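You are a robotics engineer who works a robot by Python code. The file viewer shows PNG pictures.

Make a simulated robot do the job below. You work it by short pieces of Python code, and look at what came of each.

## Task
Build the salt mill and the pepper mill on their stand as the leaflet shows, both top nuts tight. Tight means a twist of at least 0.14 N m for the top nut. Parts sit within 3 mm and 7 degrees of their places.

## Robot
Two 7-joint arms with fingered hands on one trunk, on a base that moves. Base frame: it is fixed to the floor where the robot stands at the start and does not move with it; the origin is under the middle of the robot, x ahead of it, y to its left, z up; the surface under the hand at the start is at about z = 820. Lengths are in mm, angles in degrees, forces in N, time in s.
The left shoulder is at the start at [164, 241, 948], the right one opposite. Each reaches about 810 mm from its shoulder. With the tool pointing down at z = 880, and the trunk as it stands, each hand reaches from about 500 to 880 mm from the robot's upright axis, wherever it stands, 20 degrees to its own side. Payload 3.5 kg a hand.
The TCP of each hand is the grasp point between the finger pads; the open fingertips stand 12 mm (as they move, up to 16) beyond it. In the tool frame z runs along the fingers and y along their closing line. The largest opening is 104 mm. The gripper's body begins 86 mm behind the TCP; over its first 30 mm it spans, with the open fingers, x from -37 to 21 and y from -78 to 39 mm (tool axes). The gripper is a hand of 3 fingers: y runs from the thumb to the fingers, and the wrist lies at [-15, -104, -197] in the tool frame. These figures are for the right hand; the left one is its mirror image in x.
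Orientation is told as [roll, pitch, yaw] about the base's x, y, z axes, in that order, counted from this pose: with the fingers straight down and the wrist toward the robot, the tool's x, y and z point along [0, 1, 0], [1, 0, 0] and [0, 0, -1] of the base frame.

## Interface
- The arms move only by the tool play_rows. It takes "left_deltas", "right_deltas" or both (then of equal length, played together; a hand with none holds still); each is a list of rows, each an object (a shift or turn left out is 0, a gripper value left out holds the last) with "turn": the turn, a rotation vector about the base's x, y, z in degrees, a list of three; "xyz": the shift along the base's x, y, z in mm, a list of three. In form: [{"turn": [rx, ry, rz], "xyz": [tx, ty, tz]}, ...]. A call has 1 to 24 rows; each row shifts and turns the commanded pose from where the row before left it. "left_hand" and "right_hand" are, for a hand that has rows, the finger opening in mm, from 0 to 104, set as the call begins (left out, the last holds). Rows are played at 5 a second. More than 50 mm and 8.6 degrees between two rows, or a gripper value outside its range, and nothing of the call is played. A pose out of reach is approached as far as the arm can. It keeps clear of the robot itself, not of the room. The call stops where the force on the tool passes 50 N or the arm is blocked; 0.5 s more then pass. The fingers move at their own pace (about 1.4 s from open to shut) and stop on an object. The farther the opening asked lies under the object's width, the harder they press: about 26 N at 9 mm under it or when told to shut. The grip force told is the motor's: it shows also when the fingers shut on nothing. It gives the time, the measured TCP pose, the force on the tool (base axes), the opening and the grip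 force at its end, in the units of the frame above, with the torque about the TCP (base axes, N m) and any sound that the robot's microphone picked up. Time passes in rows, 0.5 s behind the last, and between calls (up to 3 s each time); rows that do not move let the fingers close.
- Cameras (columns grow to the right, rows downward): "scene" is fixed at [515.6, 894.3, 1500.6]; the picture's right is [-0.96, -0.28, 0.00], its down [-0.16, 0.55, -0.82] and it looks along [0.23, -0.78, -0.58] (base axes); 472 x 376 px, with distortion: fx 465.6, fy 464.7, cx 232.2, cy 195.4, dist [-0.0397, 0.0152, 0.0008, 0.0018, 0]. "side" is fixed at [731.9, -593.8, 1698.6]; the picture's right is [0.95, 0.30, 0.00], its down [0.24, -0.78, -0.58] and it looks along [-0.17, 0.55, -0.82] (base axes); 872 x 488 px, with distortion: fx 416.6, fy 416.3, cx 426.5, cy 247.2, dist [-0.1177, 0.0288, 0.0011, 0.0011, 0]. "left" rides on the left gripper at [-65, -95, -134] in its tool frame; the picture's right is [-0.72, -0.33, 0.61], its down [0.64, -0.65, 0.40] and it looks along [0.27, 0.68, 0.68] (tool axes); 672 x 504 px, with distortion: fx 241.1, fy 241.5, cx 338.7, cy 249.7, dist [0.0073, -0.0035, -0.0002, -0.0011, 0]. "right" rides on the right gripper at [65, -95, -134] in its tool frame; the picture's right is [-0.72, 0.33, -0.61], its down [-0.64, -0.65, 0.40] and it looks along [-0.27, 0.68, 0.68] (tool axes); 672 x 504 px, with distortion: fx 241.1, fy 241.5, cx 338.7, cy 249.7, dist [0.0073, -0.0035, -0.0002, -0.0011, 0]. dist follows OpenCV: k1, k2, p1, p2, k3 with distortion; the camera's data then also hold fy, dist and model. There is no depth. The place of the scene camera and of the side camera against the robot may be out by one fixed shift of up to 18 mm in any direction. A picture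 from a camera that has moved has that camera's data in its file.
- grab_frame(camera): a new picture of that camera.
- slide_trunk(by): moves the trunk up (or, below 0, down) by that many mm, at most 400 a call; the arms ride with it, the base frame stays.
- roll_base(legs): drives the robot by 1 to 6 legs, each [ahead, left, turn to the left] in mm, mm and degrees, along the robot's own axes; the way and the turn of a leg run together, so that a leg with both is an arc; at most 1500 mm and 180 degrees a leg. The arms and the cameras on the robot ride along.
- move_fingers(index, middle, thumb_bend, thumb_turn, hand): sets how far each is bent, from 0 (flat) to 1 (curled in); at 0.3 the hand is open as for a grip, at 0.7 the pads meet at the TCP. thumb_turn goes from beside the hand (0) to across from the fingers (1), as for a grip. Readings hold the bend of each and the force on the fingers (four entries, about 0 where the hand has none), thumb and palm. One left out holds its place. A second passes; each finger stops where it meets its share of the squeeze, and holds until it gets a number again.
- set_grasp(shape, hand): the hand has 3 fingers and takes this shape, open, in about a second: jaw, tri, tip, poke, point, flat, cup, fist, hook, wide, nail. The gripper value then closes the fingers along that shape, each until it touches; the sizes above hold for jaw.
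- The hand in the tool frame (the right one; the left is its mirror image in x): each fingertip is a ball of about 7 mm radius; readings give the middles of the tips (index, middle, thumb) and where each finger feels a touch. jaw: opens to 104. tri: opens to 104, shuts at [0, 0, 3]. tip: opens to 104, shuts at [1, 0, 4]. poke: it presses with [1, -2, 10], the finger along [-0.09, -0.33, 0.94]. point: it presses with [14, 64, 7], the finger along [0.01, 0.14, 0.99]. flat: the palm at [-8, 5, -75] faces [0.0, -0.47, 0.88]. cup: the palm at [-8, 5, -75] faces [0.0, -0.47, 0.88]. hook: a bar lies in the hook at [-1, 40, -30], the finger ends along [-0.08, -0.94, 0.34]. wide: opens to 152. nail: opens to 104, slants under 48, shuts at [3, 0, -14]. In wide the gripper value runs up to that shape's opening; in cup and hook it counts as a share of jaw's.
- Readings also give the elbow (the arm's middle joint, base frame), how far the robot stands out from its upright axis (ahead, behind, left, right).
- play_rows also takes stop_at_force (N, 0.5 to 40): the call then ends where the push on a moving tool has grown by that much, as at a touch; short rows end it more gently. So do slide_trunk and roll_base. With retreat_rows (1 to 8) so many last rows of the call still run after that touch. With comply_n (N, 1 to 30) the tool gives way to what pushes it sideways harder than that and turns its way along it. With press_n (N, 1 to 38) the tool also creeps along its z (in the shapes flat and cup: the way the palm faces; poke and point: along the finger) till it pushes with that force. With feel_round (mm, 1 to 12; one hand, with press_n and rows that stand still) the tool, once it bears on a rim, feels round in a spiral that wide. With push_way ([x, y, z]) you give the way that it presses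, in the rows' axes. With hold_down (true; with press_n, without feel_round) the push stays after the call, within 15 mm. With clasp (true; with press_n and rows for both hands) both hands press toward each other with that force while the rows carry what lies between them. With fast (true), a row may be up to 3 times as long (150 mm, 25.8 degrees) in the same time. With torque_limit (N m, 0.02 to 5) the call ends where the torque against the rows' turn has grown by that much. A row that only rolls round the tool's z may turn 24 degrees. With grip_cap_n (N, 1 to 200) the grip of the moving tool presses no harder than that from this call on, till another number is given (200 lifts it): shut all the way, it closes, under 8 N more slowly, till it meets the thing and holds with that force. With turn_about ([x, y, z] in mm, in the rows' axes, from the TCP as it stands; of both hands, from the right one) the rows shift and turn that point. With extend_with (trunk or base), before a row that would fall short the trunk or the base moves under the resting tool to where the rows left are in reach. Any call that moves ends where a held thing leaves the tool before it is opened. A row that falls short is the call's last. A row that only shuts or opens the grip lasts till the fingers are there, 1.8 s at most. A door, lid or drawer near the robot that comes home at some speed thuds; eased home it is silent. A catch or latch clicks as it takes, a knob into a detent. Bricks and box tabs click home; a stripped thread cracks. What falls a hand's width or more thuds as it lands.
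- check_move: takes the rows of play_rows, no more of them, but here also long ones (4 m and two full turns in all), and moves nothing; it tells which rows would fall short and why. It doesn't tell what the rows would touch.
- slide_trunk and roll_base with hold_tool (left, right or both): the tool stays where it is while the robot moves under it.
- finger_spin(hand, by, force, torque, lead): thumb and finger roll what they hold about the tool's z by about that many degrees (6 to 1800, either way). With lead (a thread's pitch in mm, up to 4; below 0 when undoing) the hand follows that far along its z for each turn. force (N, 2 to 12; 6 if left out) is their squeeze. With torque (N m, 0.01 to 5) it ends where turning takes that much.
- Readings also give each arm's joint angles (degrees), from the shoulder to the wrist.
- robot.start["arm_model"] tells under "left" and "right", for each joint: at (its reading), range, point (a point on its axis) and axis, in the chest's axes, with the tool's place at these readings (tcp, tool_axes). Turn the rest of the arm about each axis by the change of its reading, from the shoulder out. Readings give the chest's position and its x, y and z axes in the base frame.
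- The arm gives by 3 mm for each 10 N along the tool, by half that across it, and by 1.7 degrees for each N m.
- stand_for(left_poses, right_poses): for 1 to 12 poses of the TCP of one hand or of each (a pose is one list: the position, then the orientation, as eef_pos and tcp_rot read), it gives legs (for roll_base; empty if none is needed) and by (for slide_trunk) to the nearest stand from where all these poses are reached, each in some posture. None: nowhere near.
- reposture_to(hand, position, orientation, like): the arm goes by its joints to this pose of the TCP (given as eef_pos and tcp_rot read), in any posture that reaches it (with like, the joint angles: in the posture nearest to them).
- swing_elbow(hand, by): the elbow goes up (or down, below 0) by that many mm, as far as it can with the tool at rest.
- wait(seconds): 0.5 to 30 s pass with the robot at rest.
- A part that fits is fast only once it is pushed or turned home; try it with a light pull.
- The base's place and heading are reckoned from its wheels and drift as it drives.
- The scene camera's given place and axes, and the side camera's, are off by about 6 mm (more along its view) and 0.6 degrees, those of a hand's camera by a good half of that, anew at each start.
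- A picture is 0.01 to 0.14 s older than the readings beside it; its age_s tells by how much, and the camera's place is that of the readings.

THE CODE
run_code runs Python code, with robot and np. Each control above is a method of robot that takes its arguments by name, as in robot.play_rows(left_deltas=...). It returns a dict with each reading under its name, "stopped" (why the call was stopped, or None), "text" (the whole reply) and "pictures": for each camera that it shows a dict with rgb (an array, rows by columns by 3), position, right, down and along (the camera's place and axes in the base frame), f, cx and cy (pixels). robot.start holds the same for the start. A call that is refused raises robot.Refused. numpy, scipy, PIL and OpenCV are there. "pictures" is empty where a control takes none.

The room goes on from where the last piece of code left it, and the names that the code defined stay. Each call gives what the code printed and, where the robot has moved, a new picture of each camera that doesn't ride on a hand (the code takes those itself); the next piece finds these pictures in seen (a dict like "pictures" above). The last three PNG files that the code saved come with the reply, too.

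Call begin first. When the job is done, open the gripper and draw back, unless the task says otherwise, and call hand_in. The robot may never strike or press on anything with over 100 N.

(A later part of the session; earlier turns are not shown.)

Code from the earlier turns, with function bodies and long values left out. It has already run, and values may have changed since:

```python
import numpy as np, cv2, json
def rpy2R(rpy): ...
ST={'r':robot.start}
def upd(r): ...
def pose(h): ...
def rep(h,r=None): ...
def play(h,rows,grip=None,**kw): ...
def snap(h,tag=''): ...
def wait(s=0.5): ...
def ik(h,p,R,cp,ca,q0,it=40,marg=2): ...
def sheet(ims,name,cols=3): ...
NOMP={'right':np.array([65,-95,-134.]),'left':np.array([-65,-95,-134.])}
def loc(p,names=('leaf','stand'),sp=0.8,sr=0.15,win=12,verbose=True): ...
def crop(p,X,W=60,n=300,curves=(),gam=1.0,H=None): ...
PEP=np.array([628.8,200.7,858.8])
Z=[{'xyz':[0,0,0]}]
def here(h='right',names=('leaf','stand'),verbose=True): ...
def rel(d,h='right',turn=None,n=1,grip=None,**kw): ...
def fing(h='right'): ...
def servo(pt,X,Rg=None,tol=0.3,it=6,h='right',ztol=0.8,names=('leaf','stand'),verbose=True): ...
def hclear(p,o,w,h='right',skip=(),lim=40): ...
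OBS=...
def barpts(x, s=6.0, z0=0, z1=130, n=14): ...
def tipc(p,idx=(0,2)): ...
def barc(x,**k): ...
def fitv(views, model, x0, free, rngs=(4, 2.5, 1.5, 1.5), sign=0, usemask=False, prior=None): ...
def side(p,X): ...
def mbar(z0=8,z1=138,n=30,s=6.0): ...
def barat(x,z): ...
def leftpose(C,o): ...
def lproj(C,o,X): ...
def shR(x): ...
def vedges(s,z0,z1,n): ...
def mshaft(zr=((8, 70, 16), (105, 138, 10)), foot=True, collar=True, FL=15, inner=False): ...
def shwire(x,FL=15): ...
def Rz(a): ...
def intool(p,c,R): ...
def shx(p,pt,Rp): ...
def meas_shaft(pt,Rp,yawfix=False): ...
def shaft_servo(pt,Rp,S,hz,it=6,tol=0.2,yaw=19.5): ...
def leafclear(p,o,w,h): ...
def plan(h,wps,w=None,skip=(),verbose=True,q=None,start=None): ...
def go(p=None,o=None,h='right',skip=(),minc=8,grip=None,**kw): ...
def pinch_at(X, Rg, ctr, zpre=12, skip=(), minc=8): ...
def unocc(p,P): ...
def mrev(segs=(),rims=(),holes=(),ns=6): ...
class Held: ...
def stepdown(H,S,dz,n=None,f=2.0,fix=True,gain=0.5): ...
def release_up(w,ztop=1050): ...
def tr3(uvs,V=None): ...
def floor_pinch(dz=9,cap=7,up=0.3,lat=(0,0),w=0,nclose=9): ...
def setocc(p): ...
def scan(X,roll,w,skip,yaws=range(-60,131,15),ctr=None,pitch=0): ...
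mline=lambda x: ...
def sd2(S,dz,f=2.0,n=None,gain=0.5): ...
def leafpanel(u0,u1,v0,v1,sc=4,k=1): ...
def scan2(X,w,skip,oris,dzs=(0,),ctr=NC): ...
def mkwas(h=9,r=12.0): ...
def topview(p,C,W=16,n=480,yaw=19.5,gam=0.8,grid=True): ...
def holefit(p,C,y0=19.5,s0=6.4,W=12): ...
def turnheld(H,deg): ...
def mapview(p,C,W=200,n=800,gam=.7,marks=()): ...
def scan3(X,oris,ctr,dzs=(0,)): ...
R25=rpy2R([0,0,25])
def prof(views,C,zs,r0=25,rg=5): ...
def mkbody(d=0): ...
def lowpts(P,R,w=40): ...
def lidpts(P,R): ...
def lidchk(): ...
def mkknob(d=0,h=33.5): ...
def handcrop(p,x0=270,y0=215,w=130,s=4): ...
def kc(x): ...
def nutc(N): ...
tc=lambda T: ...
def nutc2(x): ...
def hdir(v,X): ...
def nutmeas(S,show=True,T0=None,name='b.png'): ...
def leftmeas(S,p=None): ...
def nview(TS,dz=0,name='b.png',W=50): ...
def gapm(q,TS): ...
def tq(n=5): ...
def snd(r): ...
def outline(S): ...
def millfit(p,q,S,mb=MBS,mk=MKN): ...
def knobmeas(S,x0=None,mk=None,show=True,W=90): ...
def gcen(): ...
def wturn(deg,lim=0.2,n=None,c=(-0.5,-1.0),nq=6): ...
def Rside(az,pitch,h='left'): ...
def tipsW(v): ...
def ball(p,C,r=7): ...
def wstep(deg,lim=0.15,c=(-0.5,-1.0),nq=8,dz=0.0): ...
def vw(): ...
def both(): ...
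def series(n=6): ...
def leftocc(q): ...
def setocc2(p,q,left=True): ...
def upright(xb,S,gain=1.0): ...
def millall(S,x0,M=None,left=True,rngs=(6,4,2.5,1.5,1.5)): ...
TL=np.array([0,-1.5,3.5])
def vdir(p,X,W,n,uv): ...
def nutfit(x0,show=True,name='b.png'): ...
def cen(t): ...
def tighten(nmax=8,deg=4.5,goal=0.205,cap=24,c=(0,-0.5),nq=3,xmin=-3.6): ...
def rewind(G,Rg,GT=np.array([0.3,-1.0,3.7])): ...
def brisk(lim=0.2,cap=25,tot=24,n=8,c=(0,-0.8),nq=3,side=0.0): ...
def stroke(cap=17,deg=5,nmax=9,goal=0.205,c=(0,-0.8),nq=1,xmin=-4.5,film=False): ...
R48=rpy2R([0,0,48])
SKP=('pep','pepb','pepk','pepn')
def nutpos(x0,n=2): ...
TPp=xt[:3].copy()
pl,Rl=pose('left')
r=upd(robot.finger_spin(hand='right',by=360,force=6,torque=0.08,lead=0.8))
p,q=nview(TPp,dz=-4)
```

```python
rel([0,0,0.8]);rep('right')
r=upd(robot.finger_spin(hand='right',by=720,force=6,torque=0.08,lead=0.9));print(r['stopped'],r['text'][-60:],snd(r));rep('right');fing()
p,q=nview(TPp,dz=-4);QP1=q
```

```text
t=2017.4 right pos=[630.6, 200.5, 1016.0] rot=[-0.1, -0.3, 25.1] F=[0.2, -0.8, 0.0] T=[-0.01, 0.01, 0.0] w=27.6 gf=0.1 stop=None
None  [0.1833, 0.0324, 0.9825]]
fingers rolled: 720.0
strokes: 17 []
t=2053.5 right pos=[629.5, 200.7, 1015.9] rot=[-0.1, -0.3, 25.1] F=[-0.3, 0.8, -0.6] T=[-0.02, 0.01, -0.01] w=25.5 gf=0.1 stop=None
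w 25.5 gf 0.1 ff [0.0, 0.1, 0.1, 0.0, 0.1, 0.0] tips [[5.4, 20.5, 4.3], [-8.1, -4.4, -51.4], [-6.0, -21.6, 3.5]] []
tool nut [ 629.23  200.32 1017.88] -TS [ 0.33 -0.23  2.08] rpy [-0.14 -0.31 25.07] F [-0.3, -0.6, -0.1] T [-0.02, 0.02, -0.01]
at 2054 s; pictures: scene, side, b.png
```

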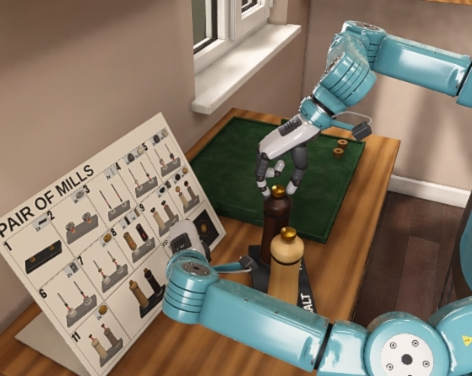

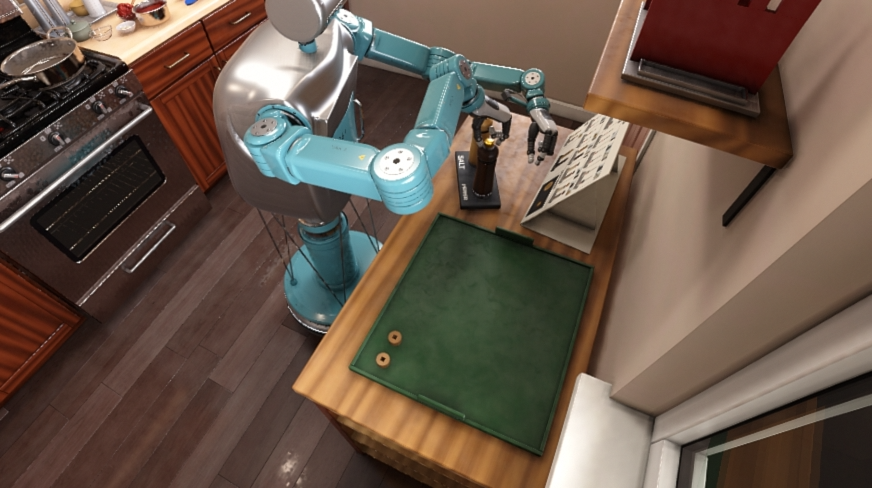

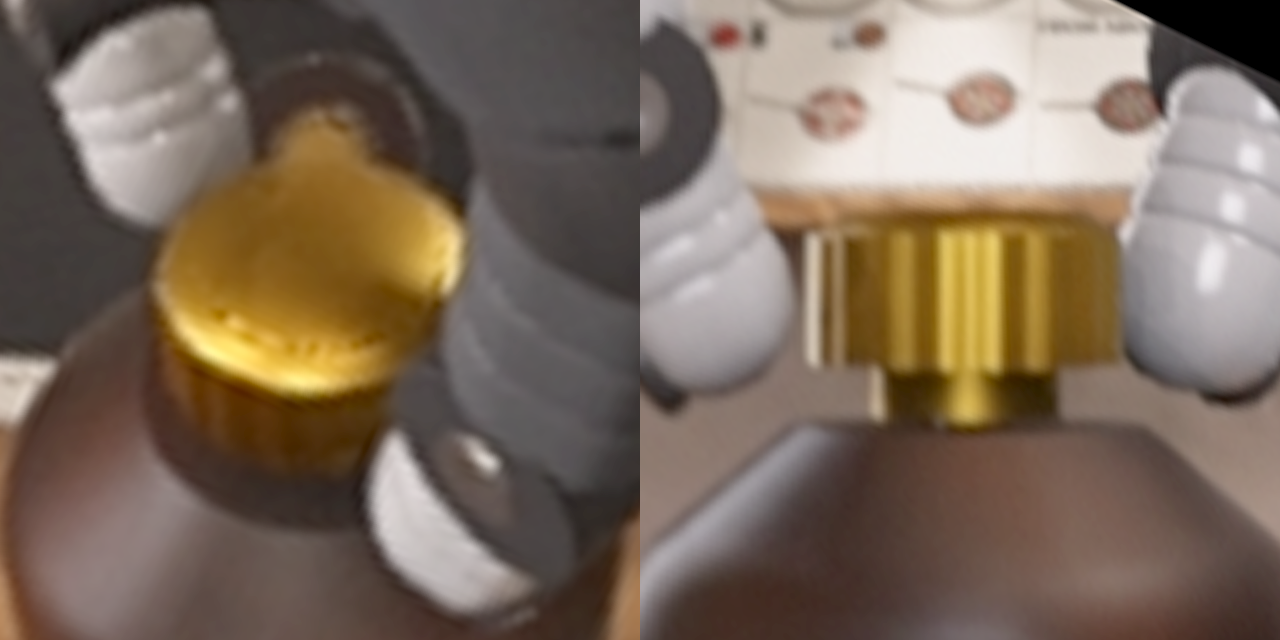

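```python
ims=[crop(q,TPp+[0,0,-6],40,480,gam=.7)]
for k in range(3):
    r=upd(robot.finger_spin(hand='right',by=100,force=6,torque=0.08,lead=0.3));print(r['stopped'],r['text'][-40:],snd(r));rep('right')
    wait(0.5);q=loc(snap('left'),verbose=False);ims.append(crop(q,TPp+[0,0,-6],40,480,gam=.7))
sheet(ims,'a.png',4)
p,q=nview(TPp,dz=-4);QP2=q
```

```text
None .9825]]
fingers rolled: 102.0
strokes: 4 []
t=2064.8 right pos=[629.5, 200.6, 1015.9] rot=[-0.1, -0.3, 25.1] F=[1.2, 0.9, 0.3] T=[0.02, 0.02, -0.02] w=26.1 gf=0.0 stop=None
None .9825]]
fingers rolled: 100.0
strokes: 4 []
t=2076.2 right pos=[629.6, 200.6, 1015.9] rot=[-0.1, -0.3, 25.1] F=[0.0, 0.0, -0.4] T=[-0.02, -0.02, 0.0] w=24.9 gf=0.0 stop=None
None 0.9825]]
fingers rolled: 99.0
strokes: 4 []
t=2087.6 right pos=[629.6, 200.6, 1015.9] rot=[-0.1, -0.3, 25.1] F=[0.3, 0.4, -0.8] T=[0.02, 0.01, -0.03] w=26.9 gf=0.0 stop=None
tool nut [ 629.23  200.33 1017.88] -TS [ 0.33 -0.22  2.08] rpy [-0.13 -0.31 25.08] F [-0.2, -0.1, 0.4] T [0.01, 0.0, 0.01]
at 2089 s; pictures: scene, side, a.png, b.png
```

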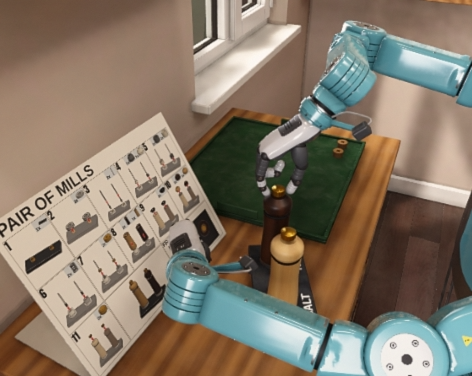

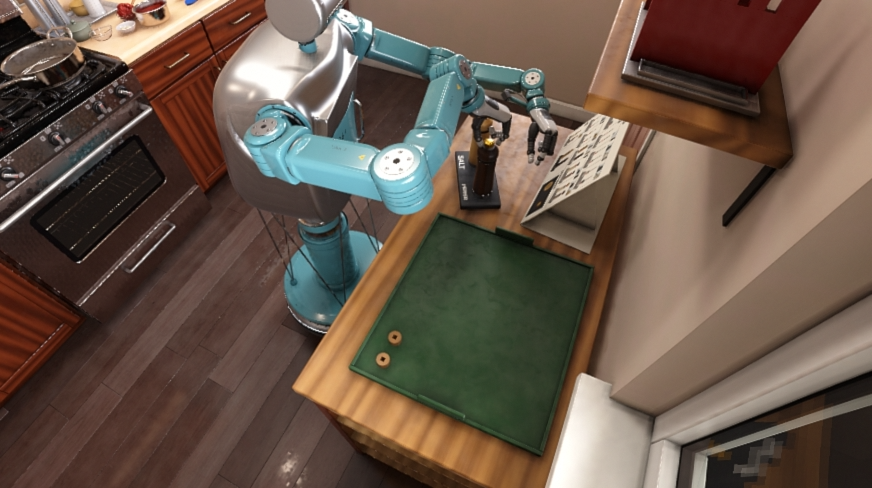

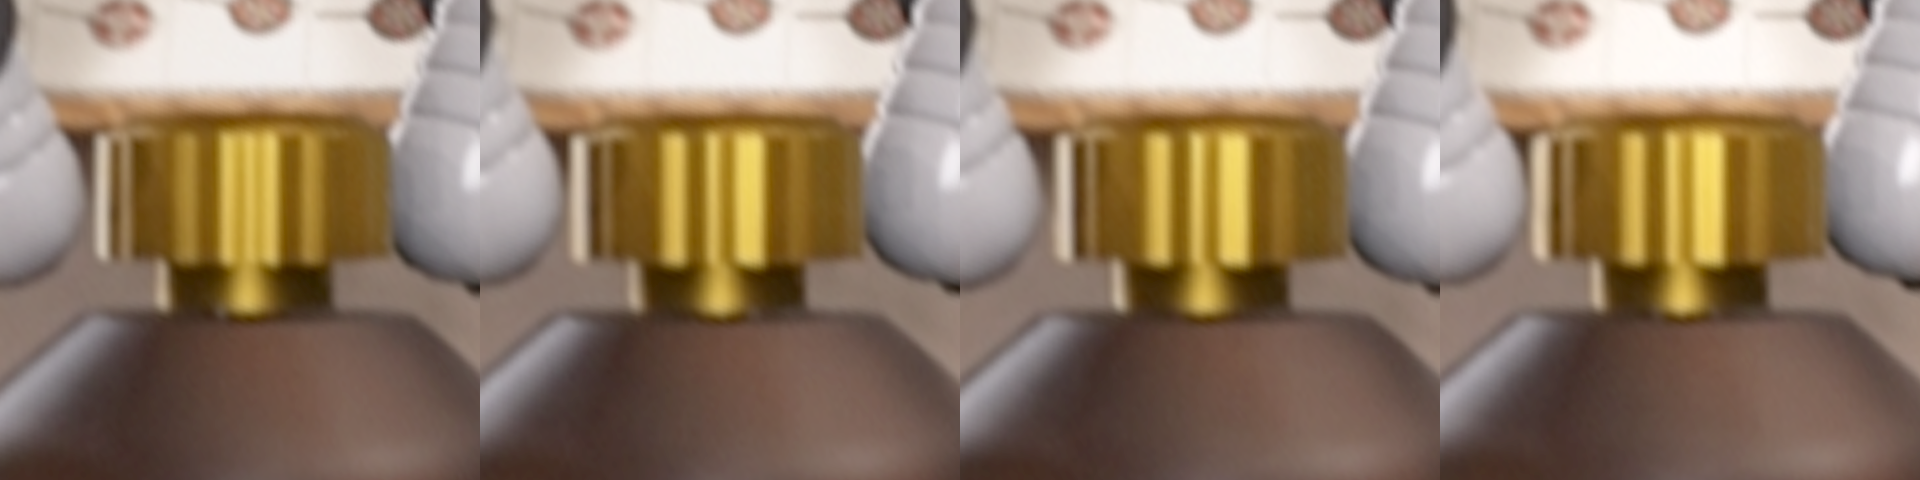

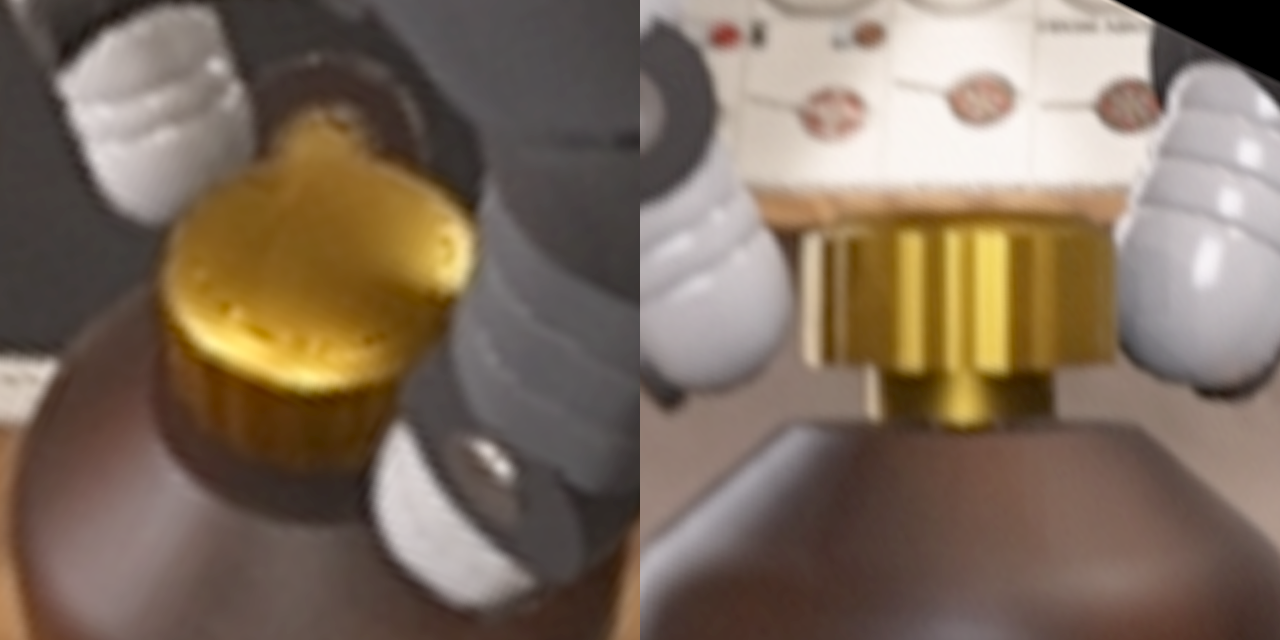

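```python
OBS['pepn']=(628.8,200.7,1021,12.5)
play('right',Z*4,grip=40);rel([0,0,40],n=6)
go([600,173,1085],R25,step=15,astep=4)
upd(robot.set_grasp(shape='tri',hand='right'));play('right',Z*6,grip=38,grip_cap_n=5)
RLP=Rside(-138,27);KP=np.r_[PEP[:2],984.3];PG=KP-RLP@TL;pre=PG-52*RLP[:,2];print(pre,PG)
pl,Rl=pose('left')
print(plan('left',[(pl+[0,0,80],Rl),([715,275,1015],Rside(-130,35)),(pre+[8,0,5],RLP)],12,()))
print(plan('left',[(pre,RLP)],76,(),start=(pre+[8,0,5],RLP)))
print(plan('left',[(PG,RLP)],76,SKP,start=(pre,RLP)))
```

```text
go right [601.7, 172.8, 1085.5] [-0.1, -0.3, 25.1] F=[-0.3, 0.3, -0.3] clr=31 elbow=[525.3, -153.7, 1215.3] w=39.2
[ 666.55  232.67 1009.5 ] [632.12 201.67 985.89]
 plan [748. 288. 995.] err 0 q [ 78.  18. -43.  53. 104. -65. -31.] {}
 plan [ 715  275 1015] err 10.2 q [ 92.   6. -47.  21. 110. -90. -17.] {}
 plan [ 675.  233. 1014.] err 7.0 q [ 92.  -2. -45.  11. 113. -97. -20.] {'pepk': (17, 4), 'pepn': (30, 0)}
(17, np.float64(10.203790114346848))
 plan [ 667.  233. 1009.] err 0 q [ 87.   3. -47.  26. 115. -94. -14.] {'saltk': (28, 5), 'pepk': (27, 4)}
(27, 0)
 plan [632. 202. 986.] err 0 q [ 76.  10. -48.  53. 114. -84.  -3.] {'saltb': (26, 5), 'saltk': (15, 5), 'saltn': (29, 5)}
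(15, 0)
at 2097 s; pictures: scene, side
```

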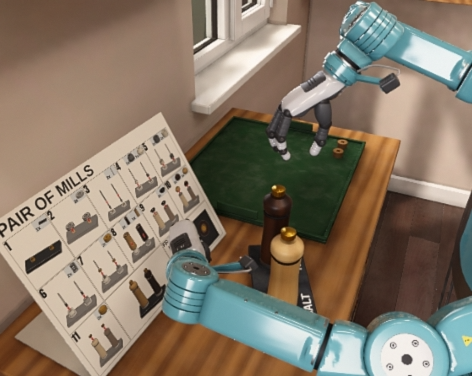

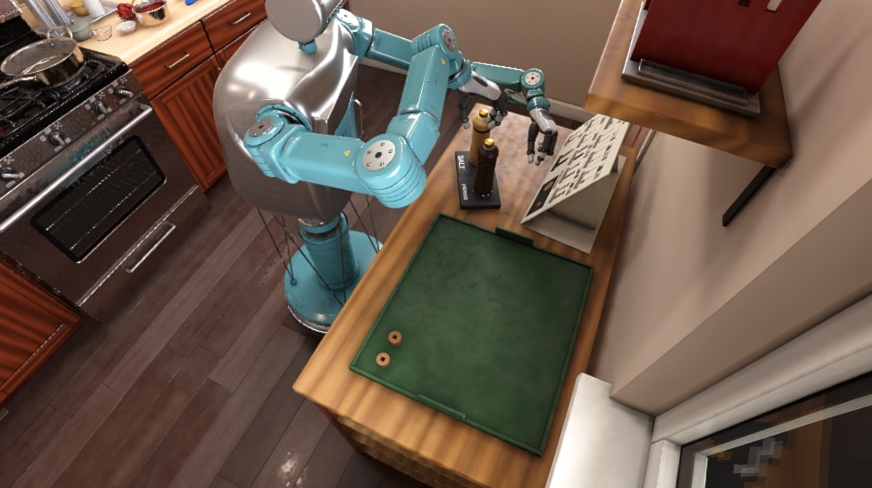

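```python
CL_=[((0,29,4),(-3,45,-28),8),((-3,45,-28),(-10,32,-78),10),((14,32,-78),(9,31,-32),10),((9,31,-32),(9,3,-33),8),((0,-31,3),(0,-42,-20),8.5),((0,-42,-20),(-3,-36,-50),11),((-3,-36,-50),(-3,-30,-85),19),((3,15,-90),(8,-45,-125),29),((-65,-95,-134),(-60,-110,-160),24)]
def CR_(w):
    a=w/2+8;return [((8,a,4),(12,a+17,-35),8.5),((12,a+17,-35),(12,32,-78),10),((-8,a,4),(-12,a+17,-35),8.5),((-12,a+17,-35),(-14,32,-78),10),((0,-a,3),(0,-a-11,-22),9),((0,-a-11,-22),(3,-36,-50),11),((65,-95,-134),(60,-110,-160),24),((-3,15,-90),(-8,-45,-125),29)]
def capsd(PL,RL_,PR_,RR_,w):
    t=np.linspace(0,1,10)[:,None];best=(1e9,)
    for i,(a,b,r1) in enumerate(CL_):
        A=PL+(np.array(a)+(np.array(b)-np.array(a))*t)@RL_.T
        for j,(c,d,r2) in enumerate(CR_(w)):
            B=PR_+(np.array(c)+(np.array(d)-np.array(c))*t)@RR_.T
            best=min(best,(int(np.linalg.norm(A[:,None]-B[None],axis=2).min()-r1-r2),i,j))
    return best
r=ST['r'];cp=np.array(r['chest position']);ca=np.array(r['chest axes']).T
for az,pitch in ((-128,10),(-135,10),(-135,15),(-138,20),(-138,27)):
    R=Rside(az,pitch);P=KP-R@TL;qq,e=ik('left',P,R,cp,ca,r['left_joint angles'],100)
    print(az,pitch,np.round(qq),[capsd(P,R,np.r_[PEP[:2],1016.8],rpy2R([0,0,y]),38) for y in (48,35,20,10)],hclear(P,R,70,'left',SKP,30))
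for y in (48,15):
    R=rpy2R([0,0,y]);print(y,ik('right',np.r_[PEP[:2],1016.8],R,cp,ca,r['right_joint angles'],100),hclear(np.r_[PEP[:2],1016.8],R,38,'right',SKP,60))
```

```text
-128 10 [ 65.  14. -42.  60. 120. -75.   6.] [(13, 6, 0), (16, 3, 0), (13, 0, 2), (11, 0, 2)] {'saltb': (19, 5), 'saltk': (13, 5), 'saltn': (28, 5)}
-135 10 [ 71.   8. -43.  46. 122. -86.  -1.] [(11, 6, 0), (15, 6, 0), (15, 0, 2), (13, 0, 2)] {'saltb': (21, 5), 'saltk': (16, 5)}
-135 15 [ 72.  10. -44.  49. 119. -84.  -1.] [(9, 6, 0), (13, 3, 0), (12, 3, 0), (11, 0, 2)] {'saltb': (23, 5), 'saltk': (16, 5)}
-138 20 [ 75.   8. -46.  47. 118. -87.  -4.] [(6, 6, 0), (9, 6, 0), (9, 3, 0), (10, 3, 0)] {'saltb': (26, 5), 'saltk': (18, 5)}
-138 27 [ 76.  10. -48.  53. 114. -84.  -3.] [(2, 6, 0), (6, 3, 2), (5, 3, 0), (5, 3, 0)] {'saltb': (28, 5), 'saltk': (18, 5)}
48 (array([104.63,  29.41, -80.08, 106.99,  72.54, -72.09,  42.2 ]), 0) {}
15 (array([109.8 ,  21.65, -85.42, 108.12,  63.9 , -89.23,  80.94]), 0) {}
at 2097 s; pictures: none, as the robot has not moved
```

```python
RLP=Rside(-132,13);PG=KP-RLP@TL;pre=PG-52*RLP[:,2];print(pre,PG)
pl,Rl=pose('left')
W1=(pl+[0,0,80],Rl);W2=([692,258,1005],Rside(-122,22))
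print(plan('left',[W1,W2],12,()))
print(plan('left',[(pre,RLP)],72,(),start=(np.array(W2[0],float),W2[1])))
print(plan('left',[(PG,RLP)],72,SKP,start=(pre,RLP)))
go(*W1,h='left',step=15);go(*W2,h='left',step=12,astep=4)
play('left',Z*6,grip=72)
go(pre,RLP,h='left',step=8,astep=3)
p,q=both();q=here('left')
sheet([p['rgb'],q['rgb']],'a.png',2)
```

```text
[666.1  239.88 996.78] [632.2  202.23 985.09]
 plan [748. 288. 995.] err 0 q [ 78.  18. -43.  53. 104. -65. -31.] {}
 plan [ 692  258 1005] err 0 q [ 78.  14. -44.  45. 116. -79.  -0.] {}
(42, 0)
 plan [666. 240. 997.] err 0 q [ 79.   6. -42.  29. 121. -91.  -8.] {'saltb': (31, 5), 'saltk': (19, 5), 'pepk': (28, 4), 'saltn': (33, 5)}
(19, 0)
 plan [632. 202. 985.] err 0 q [ 69.  11. -43.  54. 120. -80.   2.] {'arm-saltk': 30, 'salt': (34, 5), 'saltb': (20, 5), 'saltk': (11, 5), 'saltn': (25, 5)}
(11, 0)
go left [746.9, 289.2, 994.3] [-30.2, -24.7, -39.6] F=[0.4, 0.0, -0.2] clr=47 elbow=[420.0, 512.6, 1045.4] w=11.3
go left [691.3, 257.7, 1005.4] [-67.8, 0.1, -32.1] F=[-0.3, -0.7, -0.6] clr=43 elbow=[422.2, 487.8, 1039.4] w=11.3
go left [667.3, 237.9, 995.9] [-77.2, -0.3, -41.8] F=[-0.2, 0.1, -0.4] clr=19 elbow=[440.7, 450.5, 1045.7] w=71.9
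loc {'leaf': (31, 0.11), 'stand': (6, 0.09)} tcp [664.56 237.51 996.93] rpy [-77.22  -0.22 -42.1 ] d [-1.93 -1.07  0.97]
at 2106 s; pictures: scene, side, a.png
```

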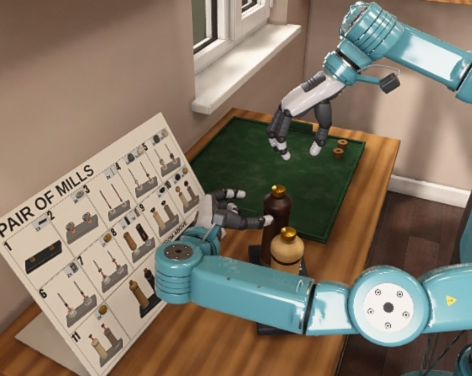

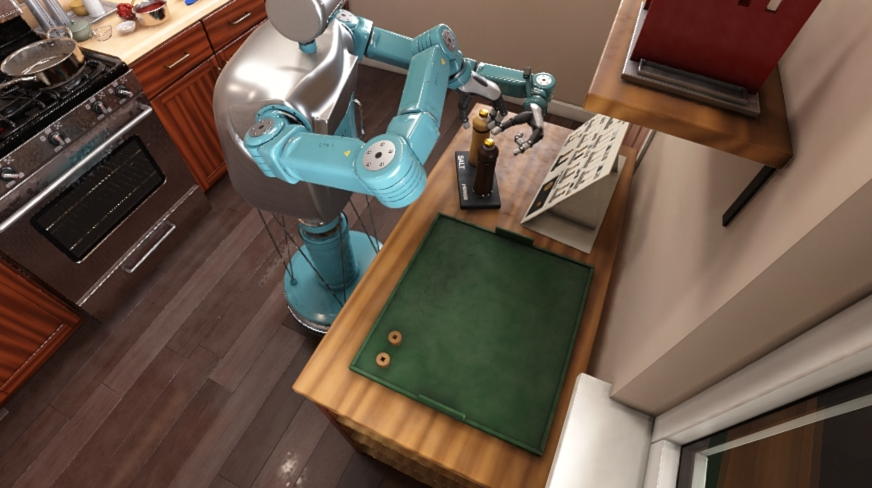

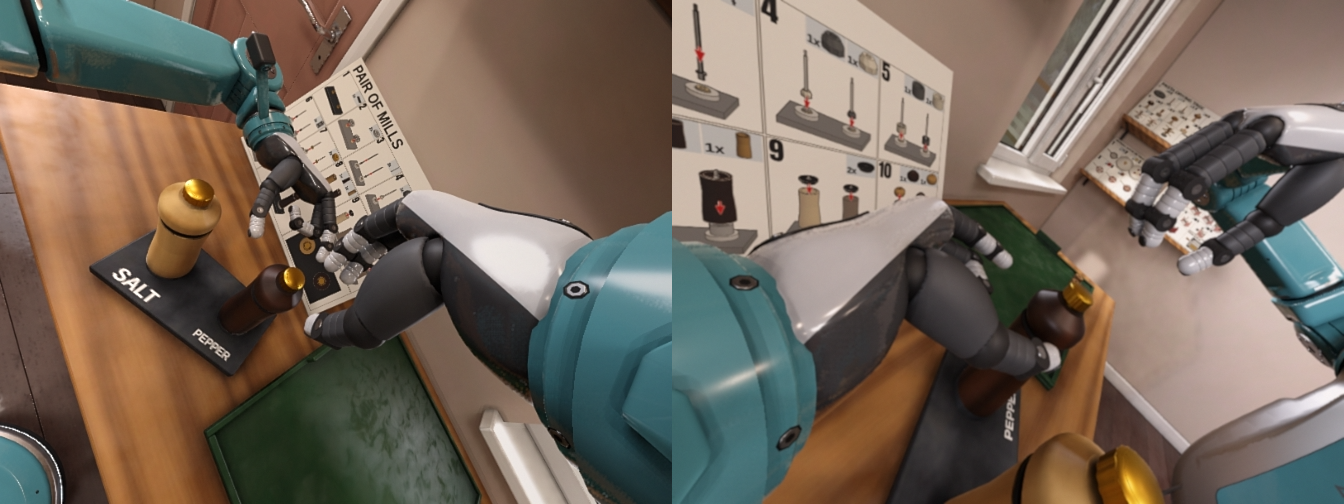

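```python
p,q,xnp=nutfit(PEP,show=False)
KP=np.r_[xnp[:2],984.3]*0.5+np.r_[PEP[:2],984.3]*0.5
ims=[]
e=KP-(q['tv']+q['Rv']@TL)
for f in (0.55,0.35):
    rel(e*f,'left',n=7,stop_at_force=2.0);rep('left');p,q=both();ims.append(crop(p,[615,275,990],230,800,gam=.8))
sheet(ims,'a.png',2)
print('to go',KP-(q['tv']+q['Rv']@TL))
```

```text
nut [ 629.11  200.24 1018.43] 0.24 59 in tool [13.81 35.27 72.18]
t=2107.8 left pos=[647.6, 220.7, 988.9] rot=[-77.2, -0.2, -41.8] F=[-0.6, 0.1, 0.2] T=[0.01, 0.0, 0.01] w=71.9 gf=0.0 stop=None
t=2109.5 left pos=[637.3, 206.7, 985.7] rot=[-77.2, -0.2, -41.8] F=[-0.3, -0.8, 0.1] T=[-0.02, -0.04, 0.03] w=71.9 gf=0.1 stop=None
to go [-4.31 -4.48 -1.55]
at 2110 s; pictures: scene, side, a.png
```

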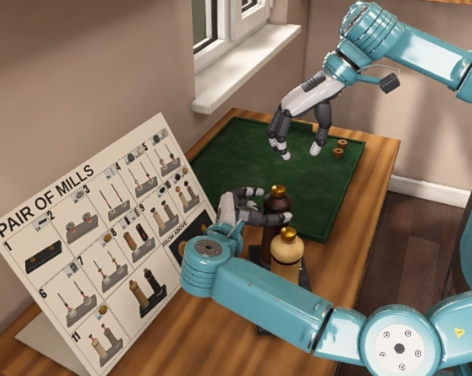

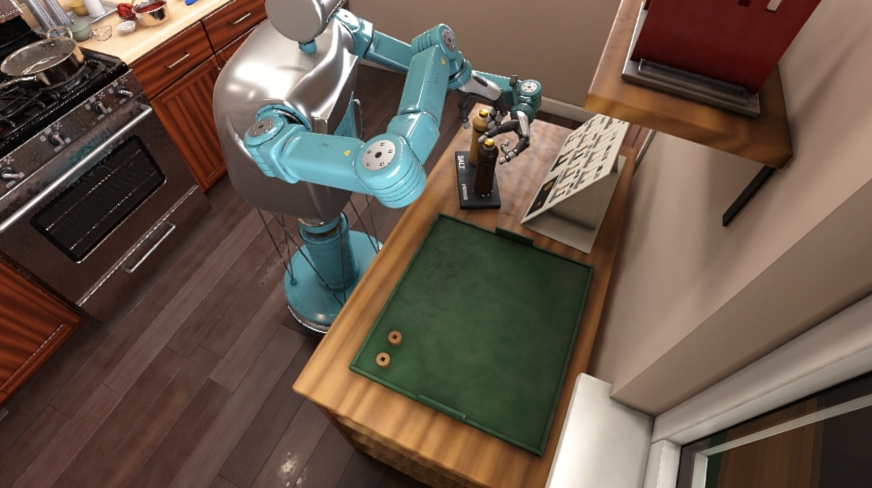

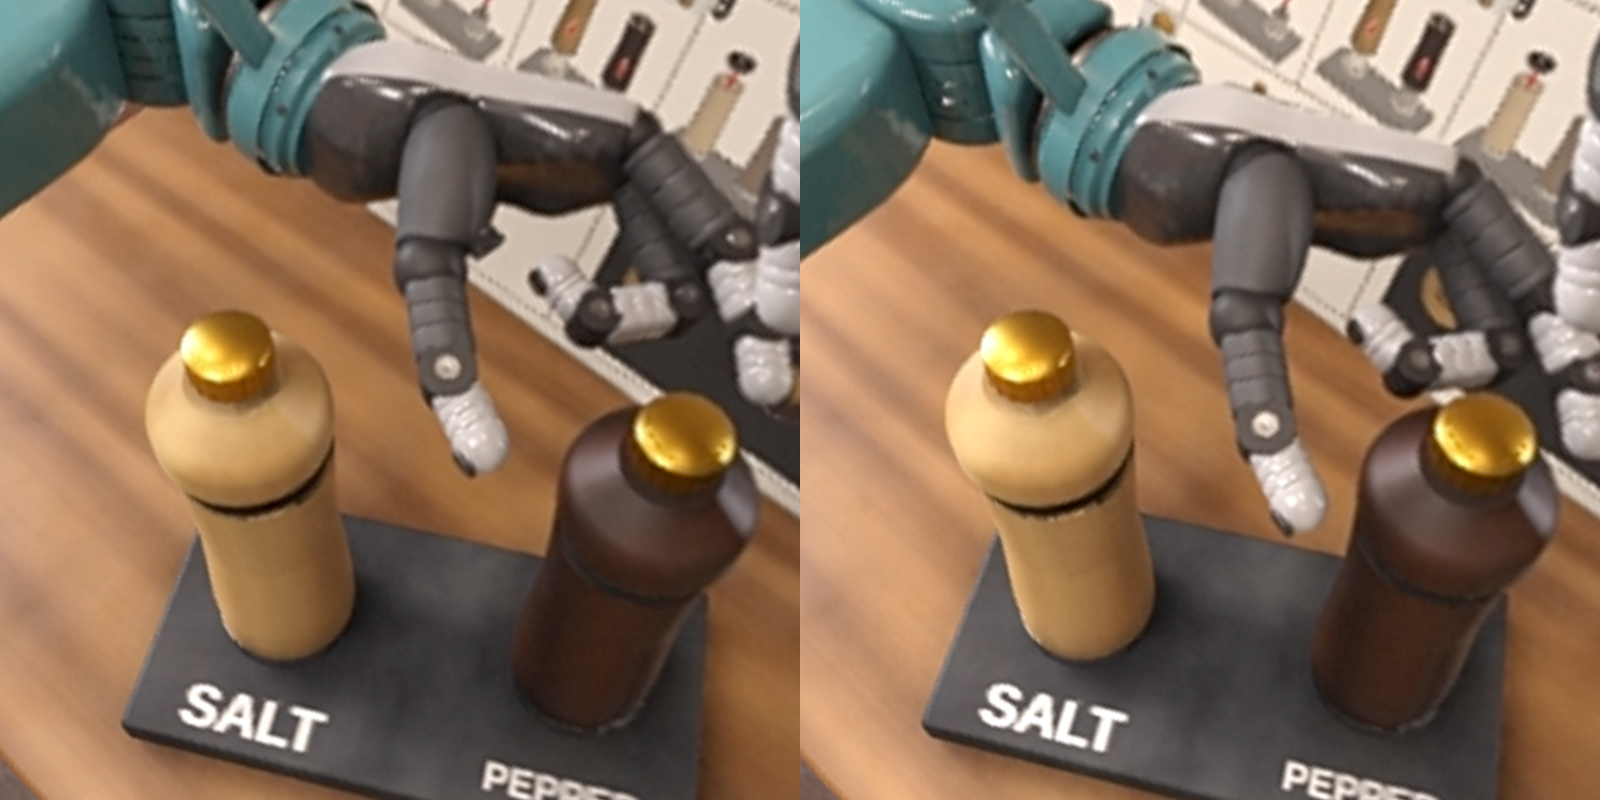

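```python
q=servo(TL,KP,RLP,tol=0.55,it=3,h='left',ztol=1.0)
play('left',Z*4,grip=64)
r=play('left',Z*12,grip=0,grip_cap_n=4);fing('left');print(wait(1.0)['left_mean force'])
p,q,xnp=nutfit(xnp,show=False)
r=play('left',Z*6,grip=0,grip_cap_n=12);fing('left')
r=play('left',Z*6,grip=0,grip_cap_n=20);fing('left');print(wait(1.0)['left_mean force'])
p,q,xnp=nutfit(xnp)
sheet([crop(v,PEP+[0,0,125],110,700,gam=.7) for v in (p,q)],'a.png',2)
```

```text
servo 0 err [-4.13 -4.19 -1.33] rot [0.26 0.01 0.02]
  servo 1 err [ 0.49 -0.12 -0.01] rot [ 0.3  -0.02  0.09]
w 47.1 gf 3.8 ff [4.2, 0.0, 0.1, 0.1, 4.2, 0.0] tips [[0.6, 30.1, 4.4], [9.5, -4.6, -54.2], [0.2, -33.8, 3.0]] ['left_touch: [[0.2, 25.6, 4.7], -, [-0.1, -28.1, 1.6]]']
[0.42, -0.12, 0.21]
nut [ 629.06  200.36 1018.46] 0.3 56 in tool [13.87 35.27 72.2 ]
w 45.7 gf 12.2 ff [11.6, 0.0, 0.0, 0.1, 11.7, 0.0] tips [[-0.2, 29.1, 4.6], [10.0, -3.1, -58.2], [0.4, -33.0, 2.4]] ['left_touch: [[1.2, 25.4, 4.4], -, [0.1, -27.7, 3.2]]']
w 44.2 gf 20.2 ff [20.2, 0.0, 0.0, 0.1, 20.2, 0.1] tips [[0.7, 28.8, 4.3], [10.0, -3.1, -58.2], [0.4, -33.0, 2.4]] ['left_touch: [[1.5, 24.6, 3.9], -, [0.0, -28.1, 3.2]]']
[0.06, 0.06, 0.61]
nut [ 628.87  200.69 1018.39] 0.3 57 in tool [14.22 35.28 72.24]
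at 2121 s; pictures: scene, side, b.png, a.png
```

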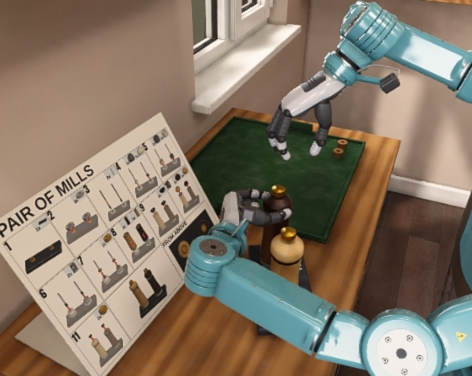

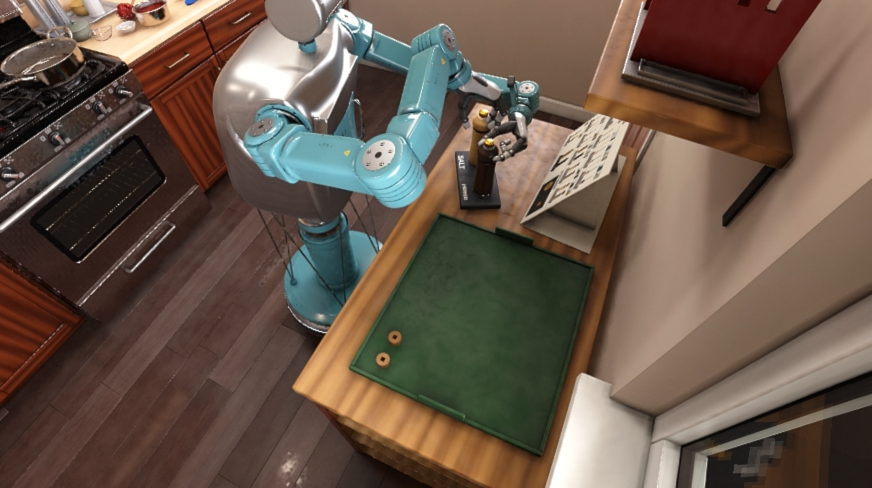

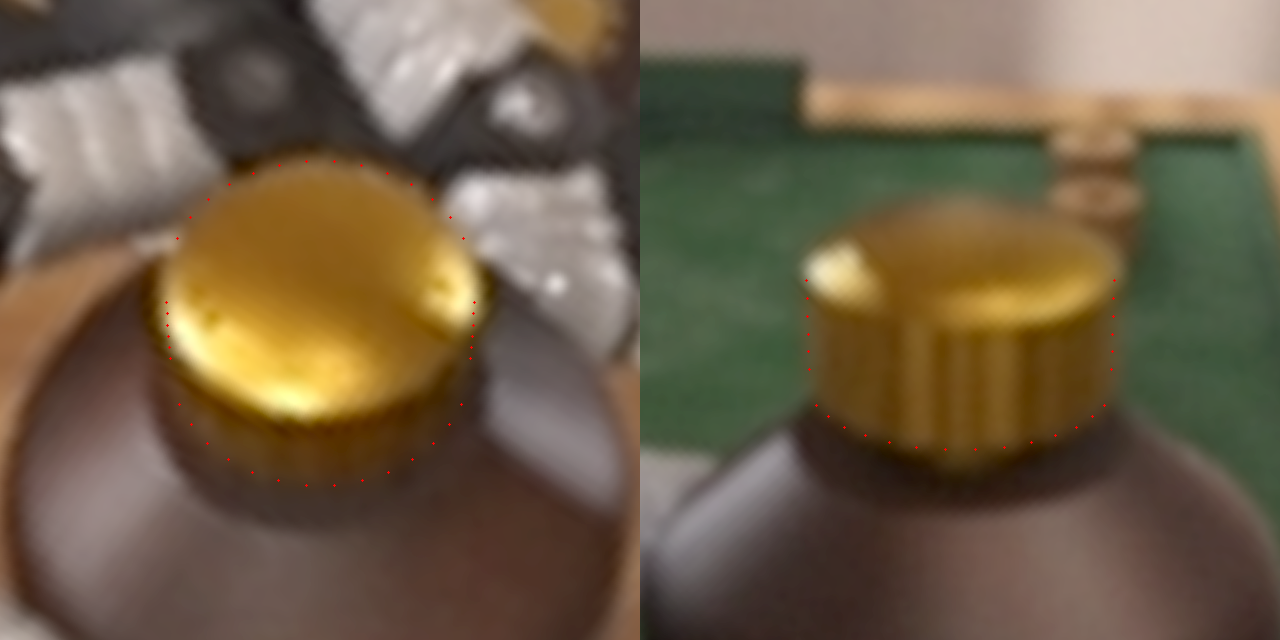

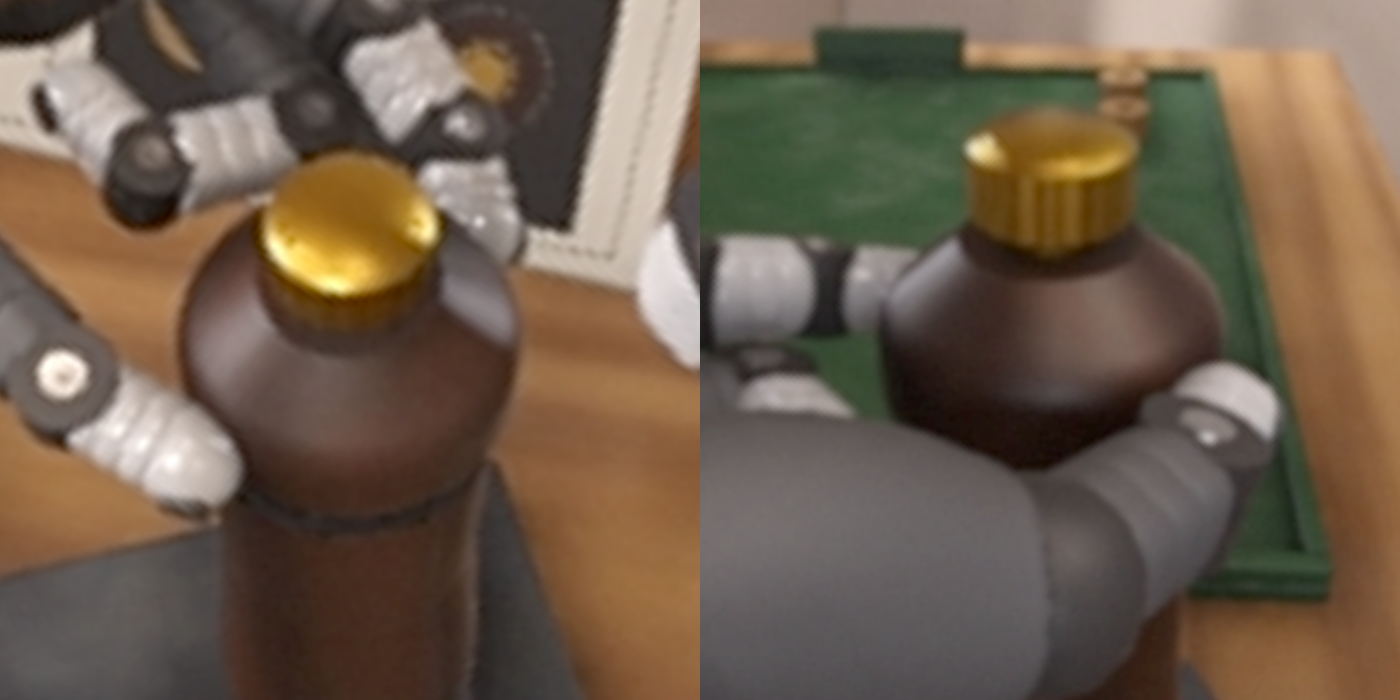

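```python
GT=np.array([0.5,-1.0,3.7]);G=np.r_[xnp[:2],1013.2]
go([629,201,1055],R48,skip=SKP,step=12,astep=4)
p=servo(GT,G+[0,0,14],R48,tol=0.6,it=3)
rel([0,0,-14],n=7,stop_at_force=2.0);rep('right')
p=servo(GT,G,R48,tol=0.4,it=4,ztol=0.5);fing()
p,q,xnp=nutfit(xnp);fing('left')
sheet([crop(v,PEP+[0,0,145],110,700,gam=.7) for v in (p,q)],'a.png',2)
```

```text
go right [628.3, 202.0, 1054.5] [0.1, 0.2, 48.1] F=[-0.8, -0.1, 0.4] clr=77 elbow=[532.3, -149.7, 1176.9] w=37.2
  servo 0 err [  1.05  -0.49 -23.04] rot [ 0.09 -0.11  0.03]
  servo 1 err [ 0.68 -0.52 -0.34] rot [ 0.09 -0.08  0.07]
  servo 2 err [ 0.7  -0.49 -0.44] rot [ 0.06 -0.07  0.06]
  servo 3 err [-0.46 -0.02 -0.7 ] rot [ 0.15 -0.08  0.08]
t=2128.0 right pos=[629.5, 200.6, 1016.5] rot=[0.1, 0.2, 47.9] F=[0.3, 0.8, 0.1] T=[-0.01, 0.01, -0.01] w=37.2 gf=0.1 stop=None
  servo 0 err [-0.08  0.26 -0.76] rot [ 0.09 -0.1   0.06]
  servo 1 err [-0.1   0.24 -0.79] rot [ 0.09 -0.08  0.06]
  servo 2 err [-0.88  0.01  0.05] rot [ 0.08 -0.08  0.06]
  servo 3 err [ 0.16  0.11 -0.05] rot [ 0.13 -0.08  0.08]
w 37.2 gf 0.2 ff [0.0, 0.0, 0.1, 0.0, 0.0, 0.0] tips [[9.0, 24.5, 4.3], [-8.9, 26.2, 4.4], [-0.4, -26.6, 3.7]] ['left_touch: [[0.6, 24.2, 3.4], -, [0.3, -27.9, 3.2]]']
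nut [ 629.09  201.14 1018.26] 0.18 45 in tool [ 0.61 -0.32  3.83]
w 44.1 gf 20.3 ff [20.5, 0.0, 0.1, 0.1, 20.5, 0.1] tips [[0.7, 28.8, 4.3], [10.0, -3.1, -58.2], [1.1, -32.8, 3.0]] ['left_touch: [[1.5, 25.1, 4.3], -, [1.0, -27.3, 3.2]]']
at 2132 s; pictures: scene, side, b.png, a.png
```

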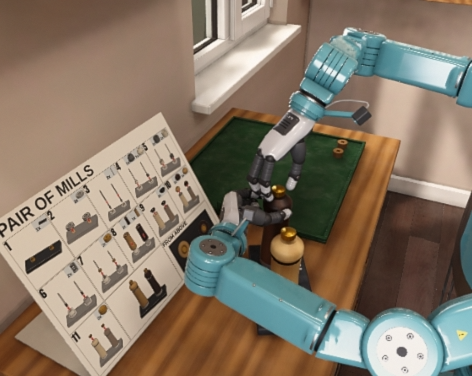

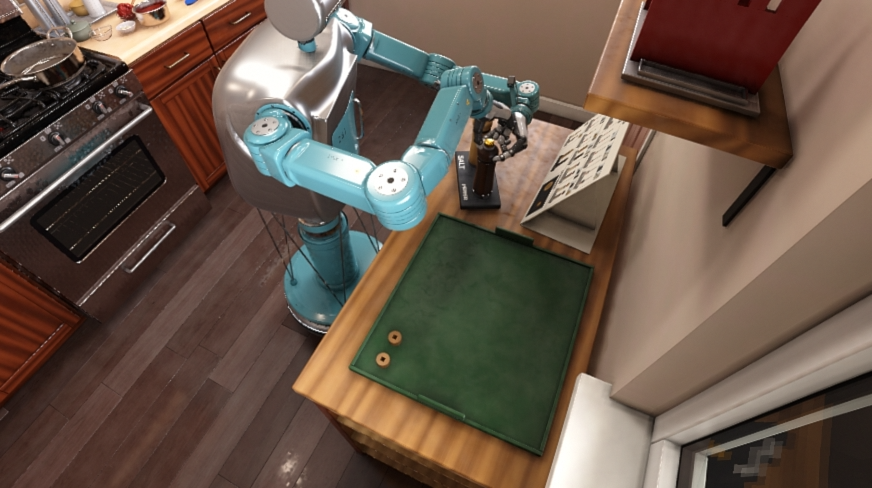

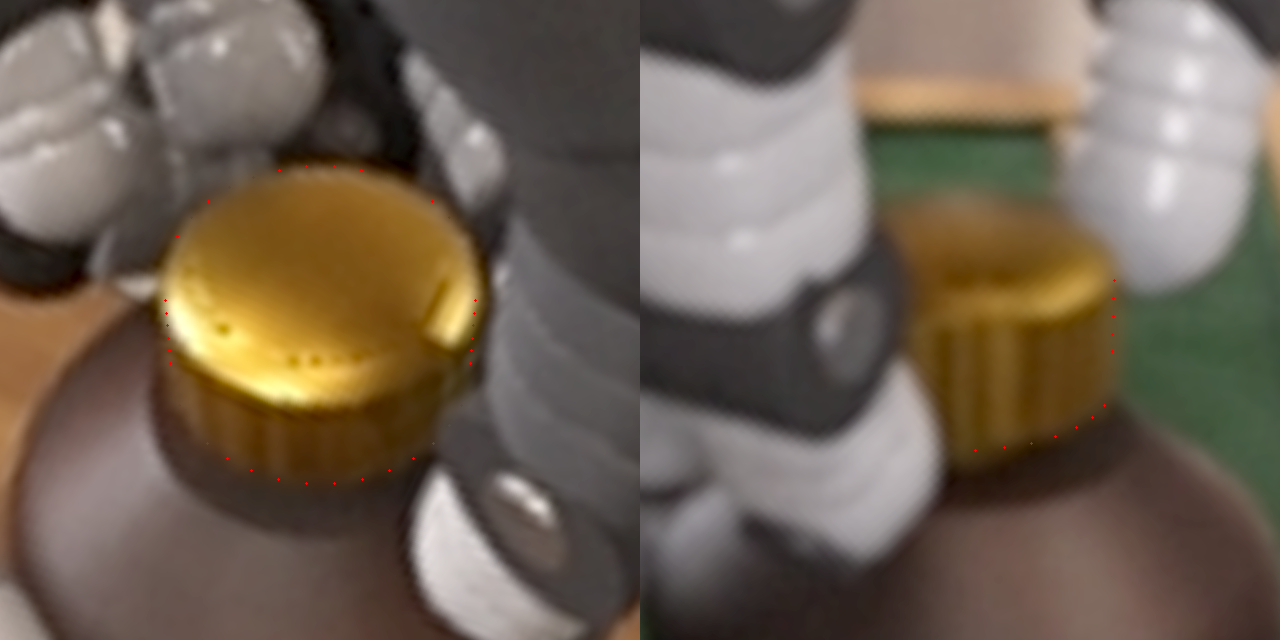

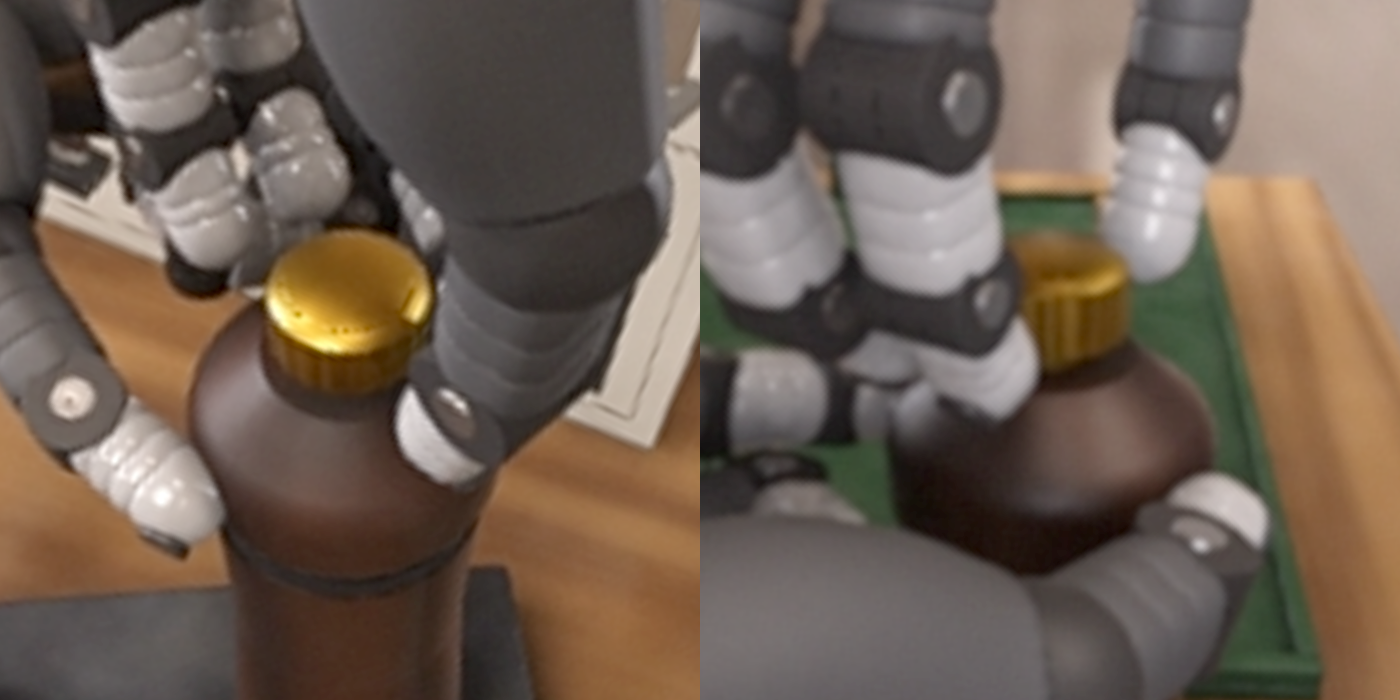

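```python
QPA=q
tz,s=brisk(0.2,cap=20,tot=28,n=7,c=(0,-4.0),nq=4)
p,q,xnp=nutfit(xnp);fing('left')
sheet([crop(v,PEP+[0,0,80],240,800,outline(PEP),gam=.7) for v in (p,q)],'a.png',2)
```

```text
w 15.7 gf 20.2 ff [8.9, 9.6, 0.0, 0.0, 19.0, 0.0] tips [[9.3, 14.4, 3.6], [-10.1, 14.6, 2.7], [0.3, -14.9, 3.1]] ['left_touch: [[0.6, 25.0, 3.8], -, [0.9, -28.1, 2.9]]', 'right_touch: [[6.1, 11.0, 4.0], [-6.3, 10.2, 3.3], [0.2, -10.4, 2.7]]']
turned 27.7 T before -0.04 Tz [0.12, 0.19, 0.24, 0.2, 0.2] mean 0.190 Ftool [ 1.2 -2.8 -0. ] LTz 0.008 ff [14.1, 6.7, 0.0, 0.0, 20.4, 0.0] [[7.4, 11.5, 4.2], [-6.1, 9.9, 3.7], [-0.4, -10.5, 2.8]] | None []
nut [ 629.    200.5  1018.47] 0.27 58 in tool [ 0.56 -0.58  3.17]
w 44.0 gf 19.4 ff [20.5, 0.1, 0.1, 0.0, 20.4, 0.0] tips [[0.7, 28.8, 4.3], [10.0, -3.1, -58.2], [0.7, -31.8, 3.6]] ['left_touch: [[1.4, 25.1, 3.9], -, [0.9, -27.9, 4.0]]']
at 2144 s; pictures: scene, side, b.png, a.png
```

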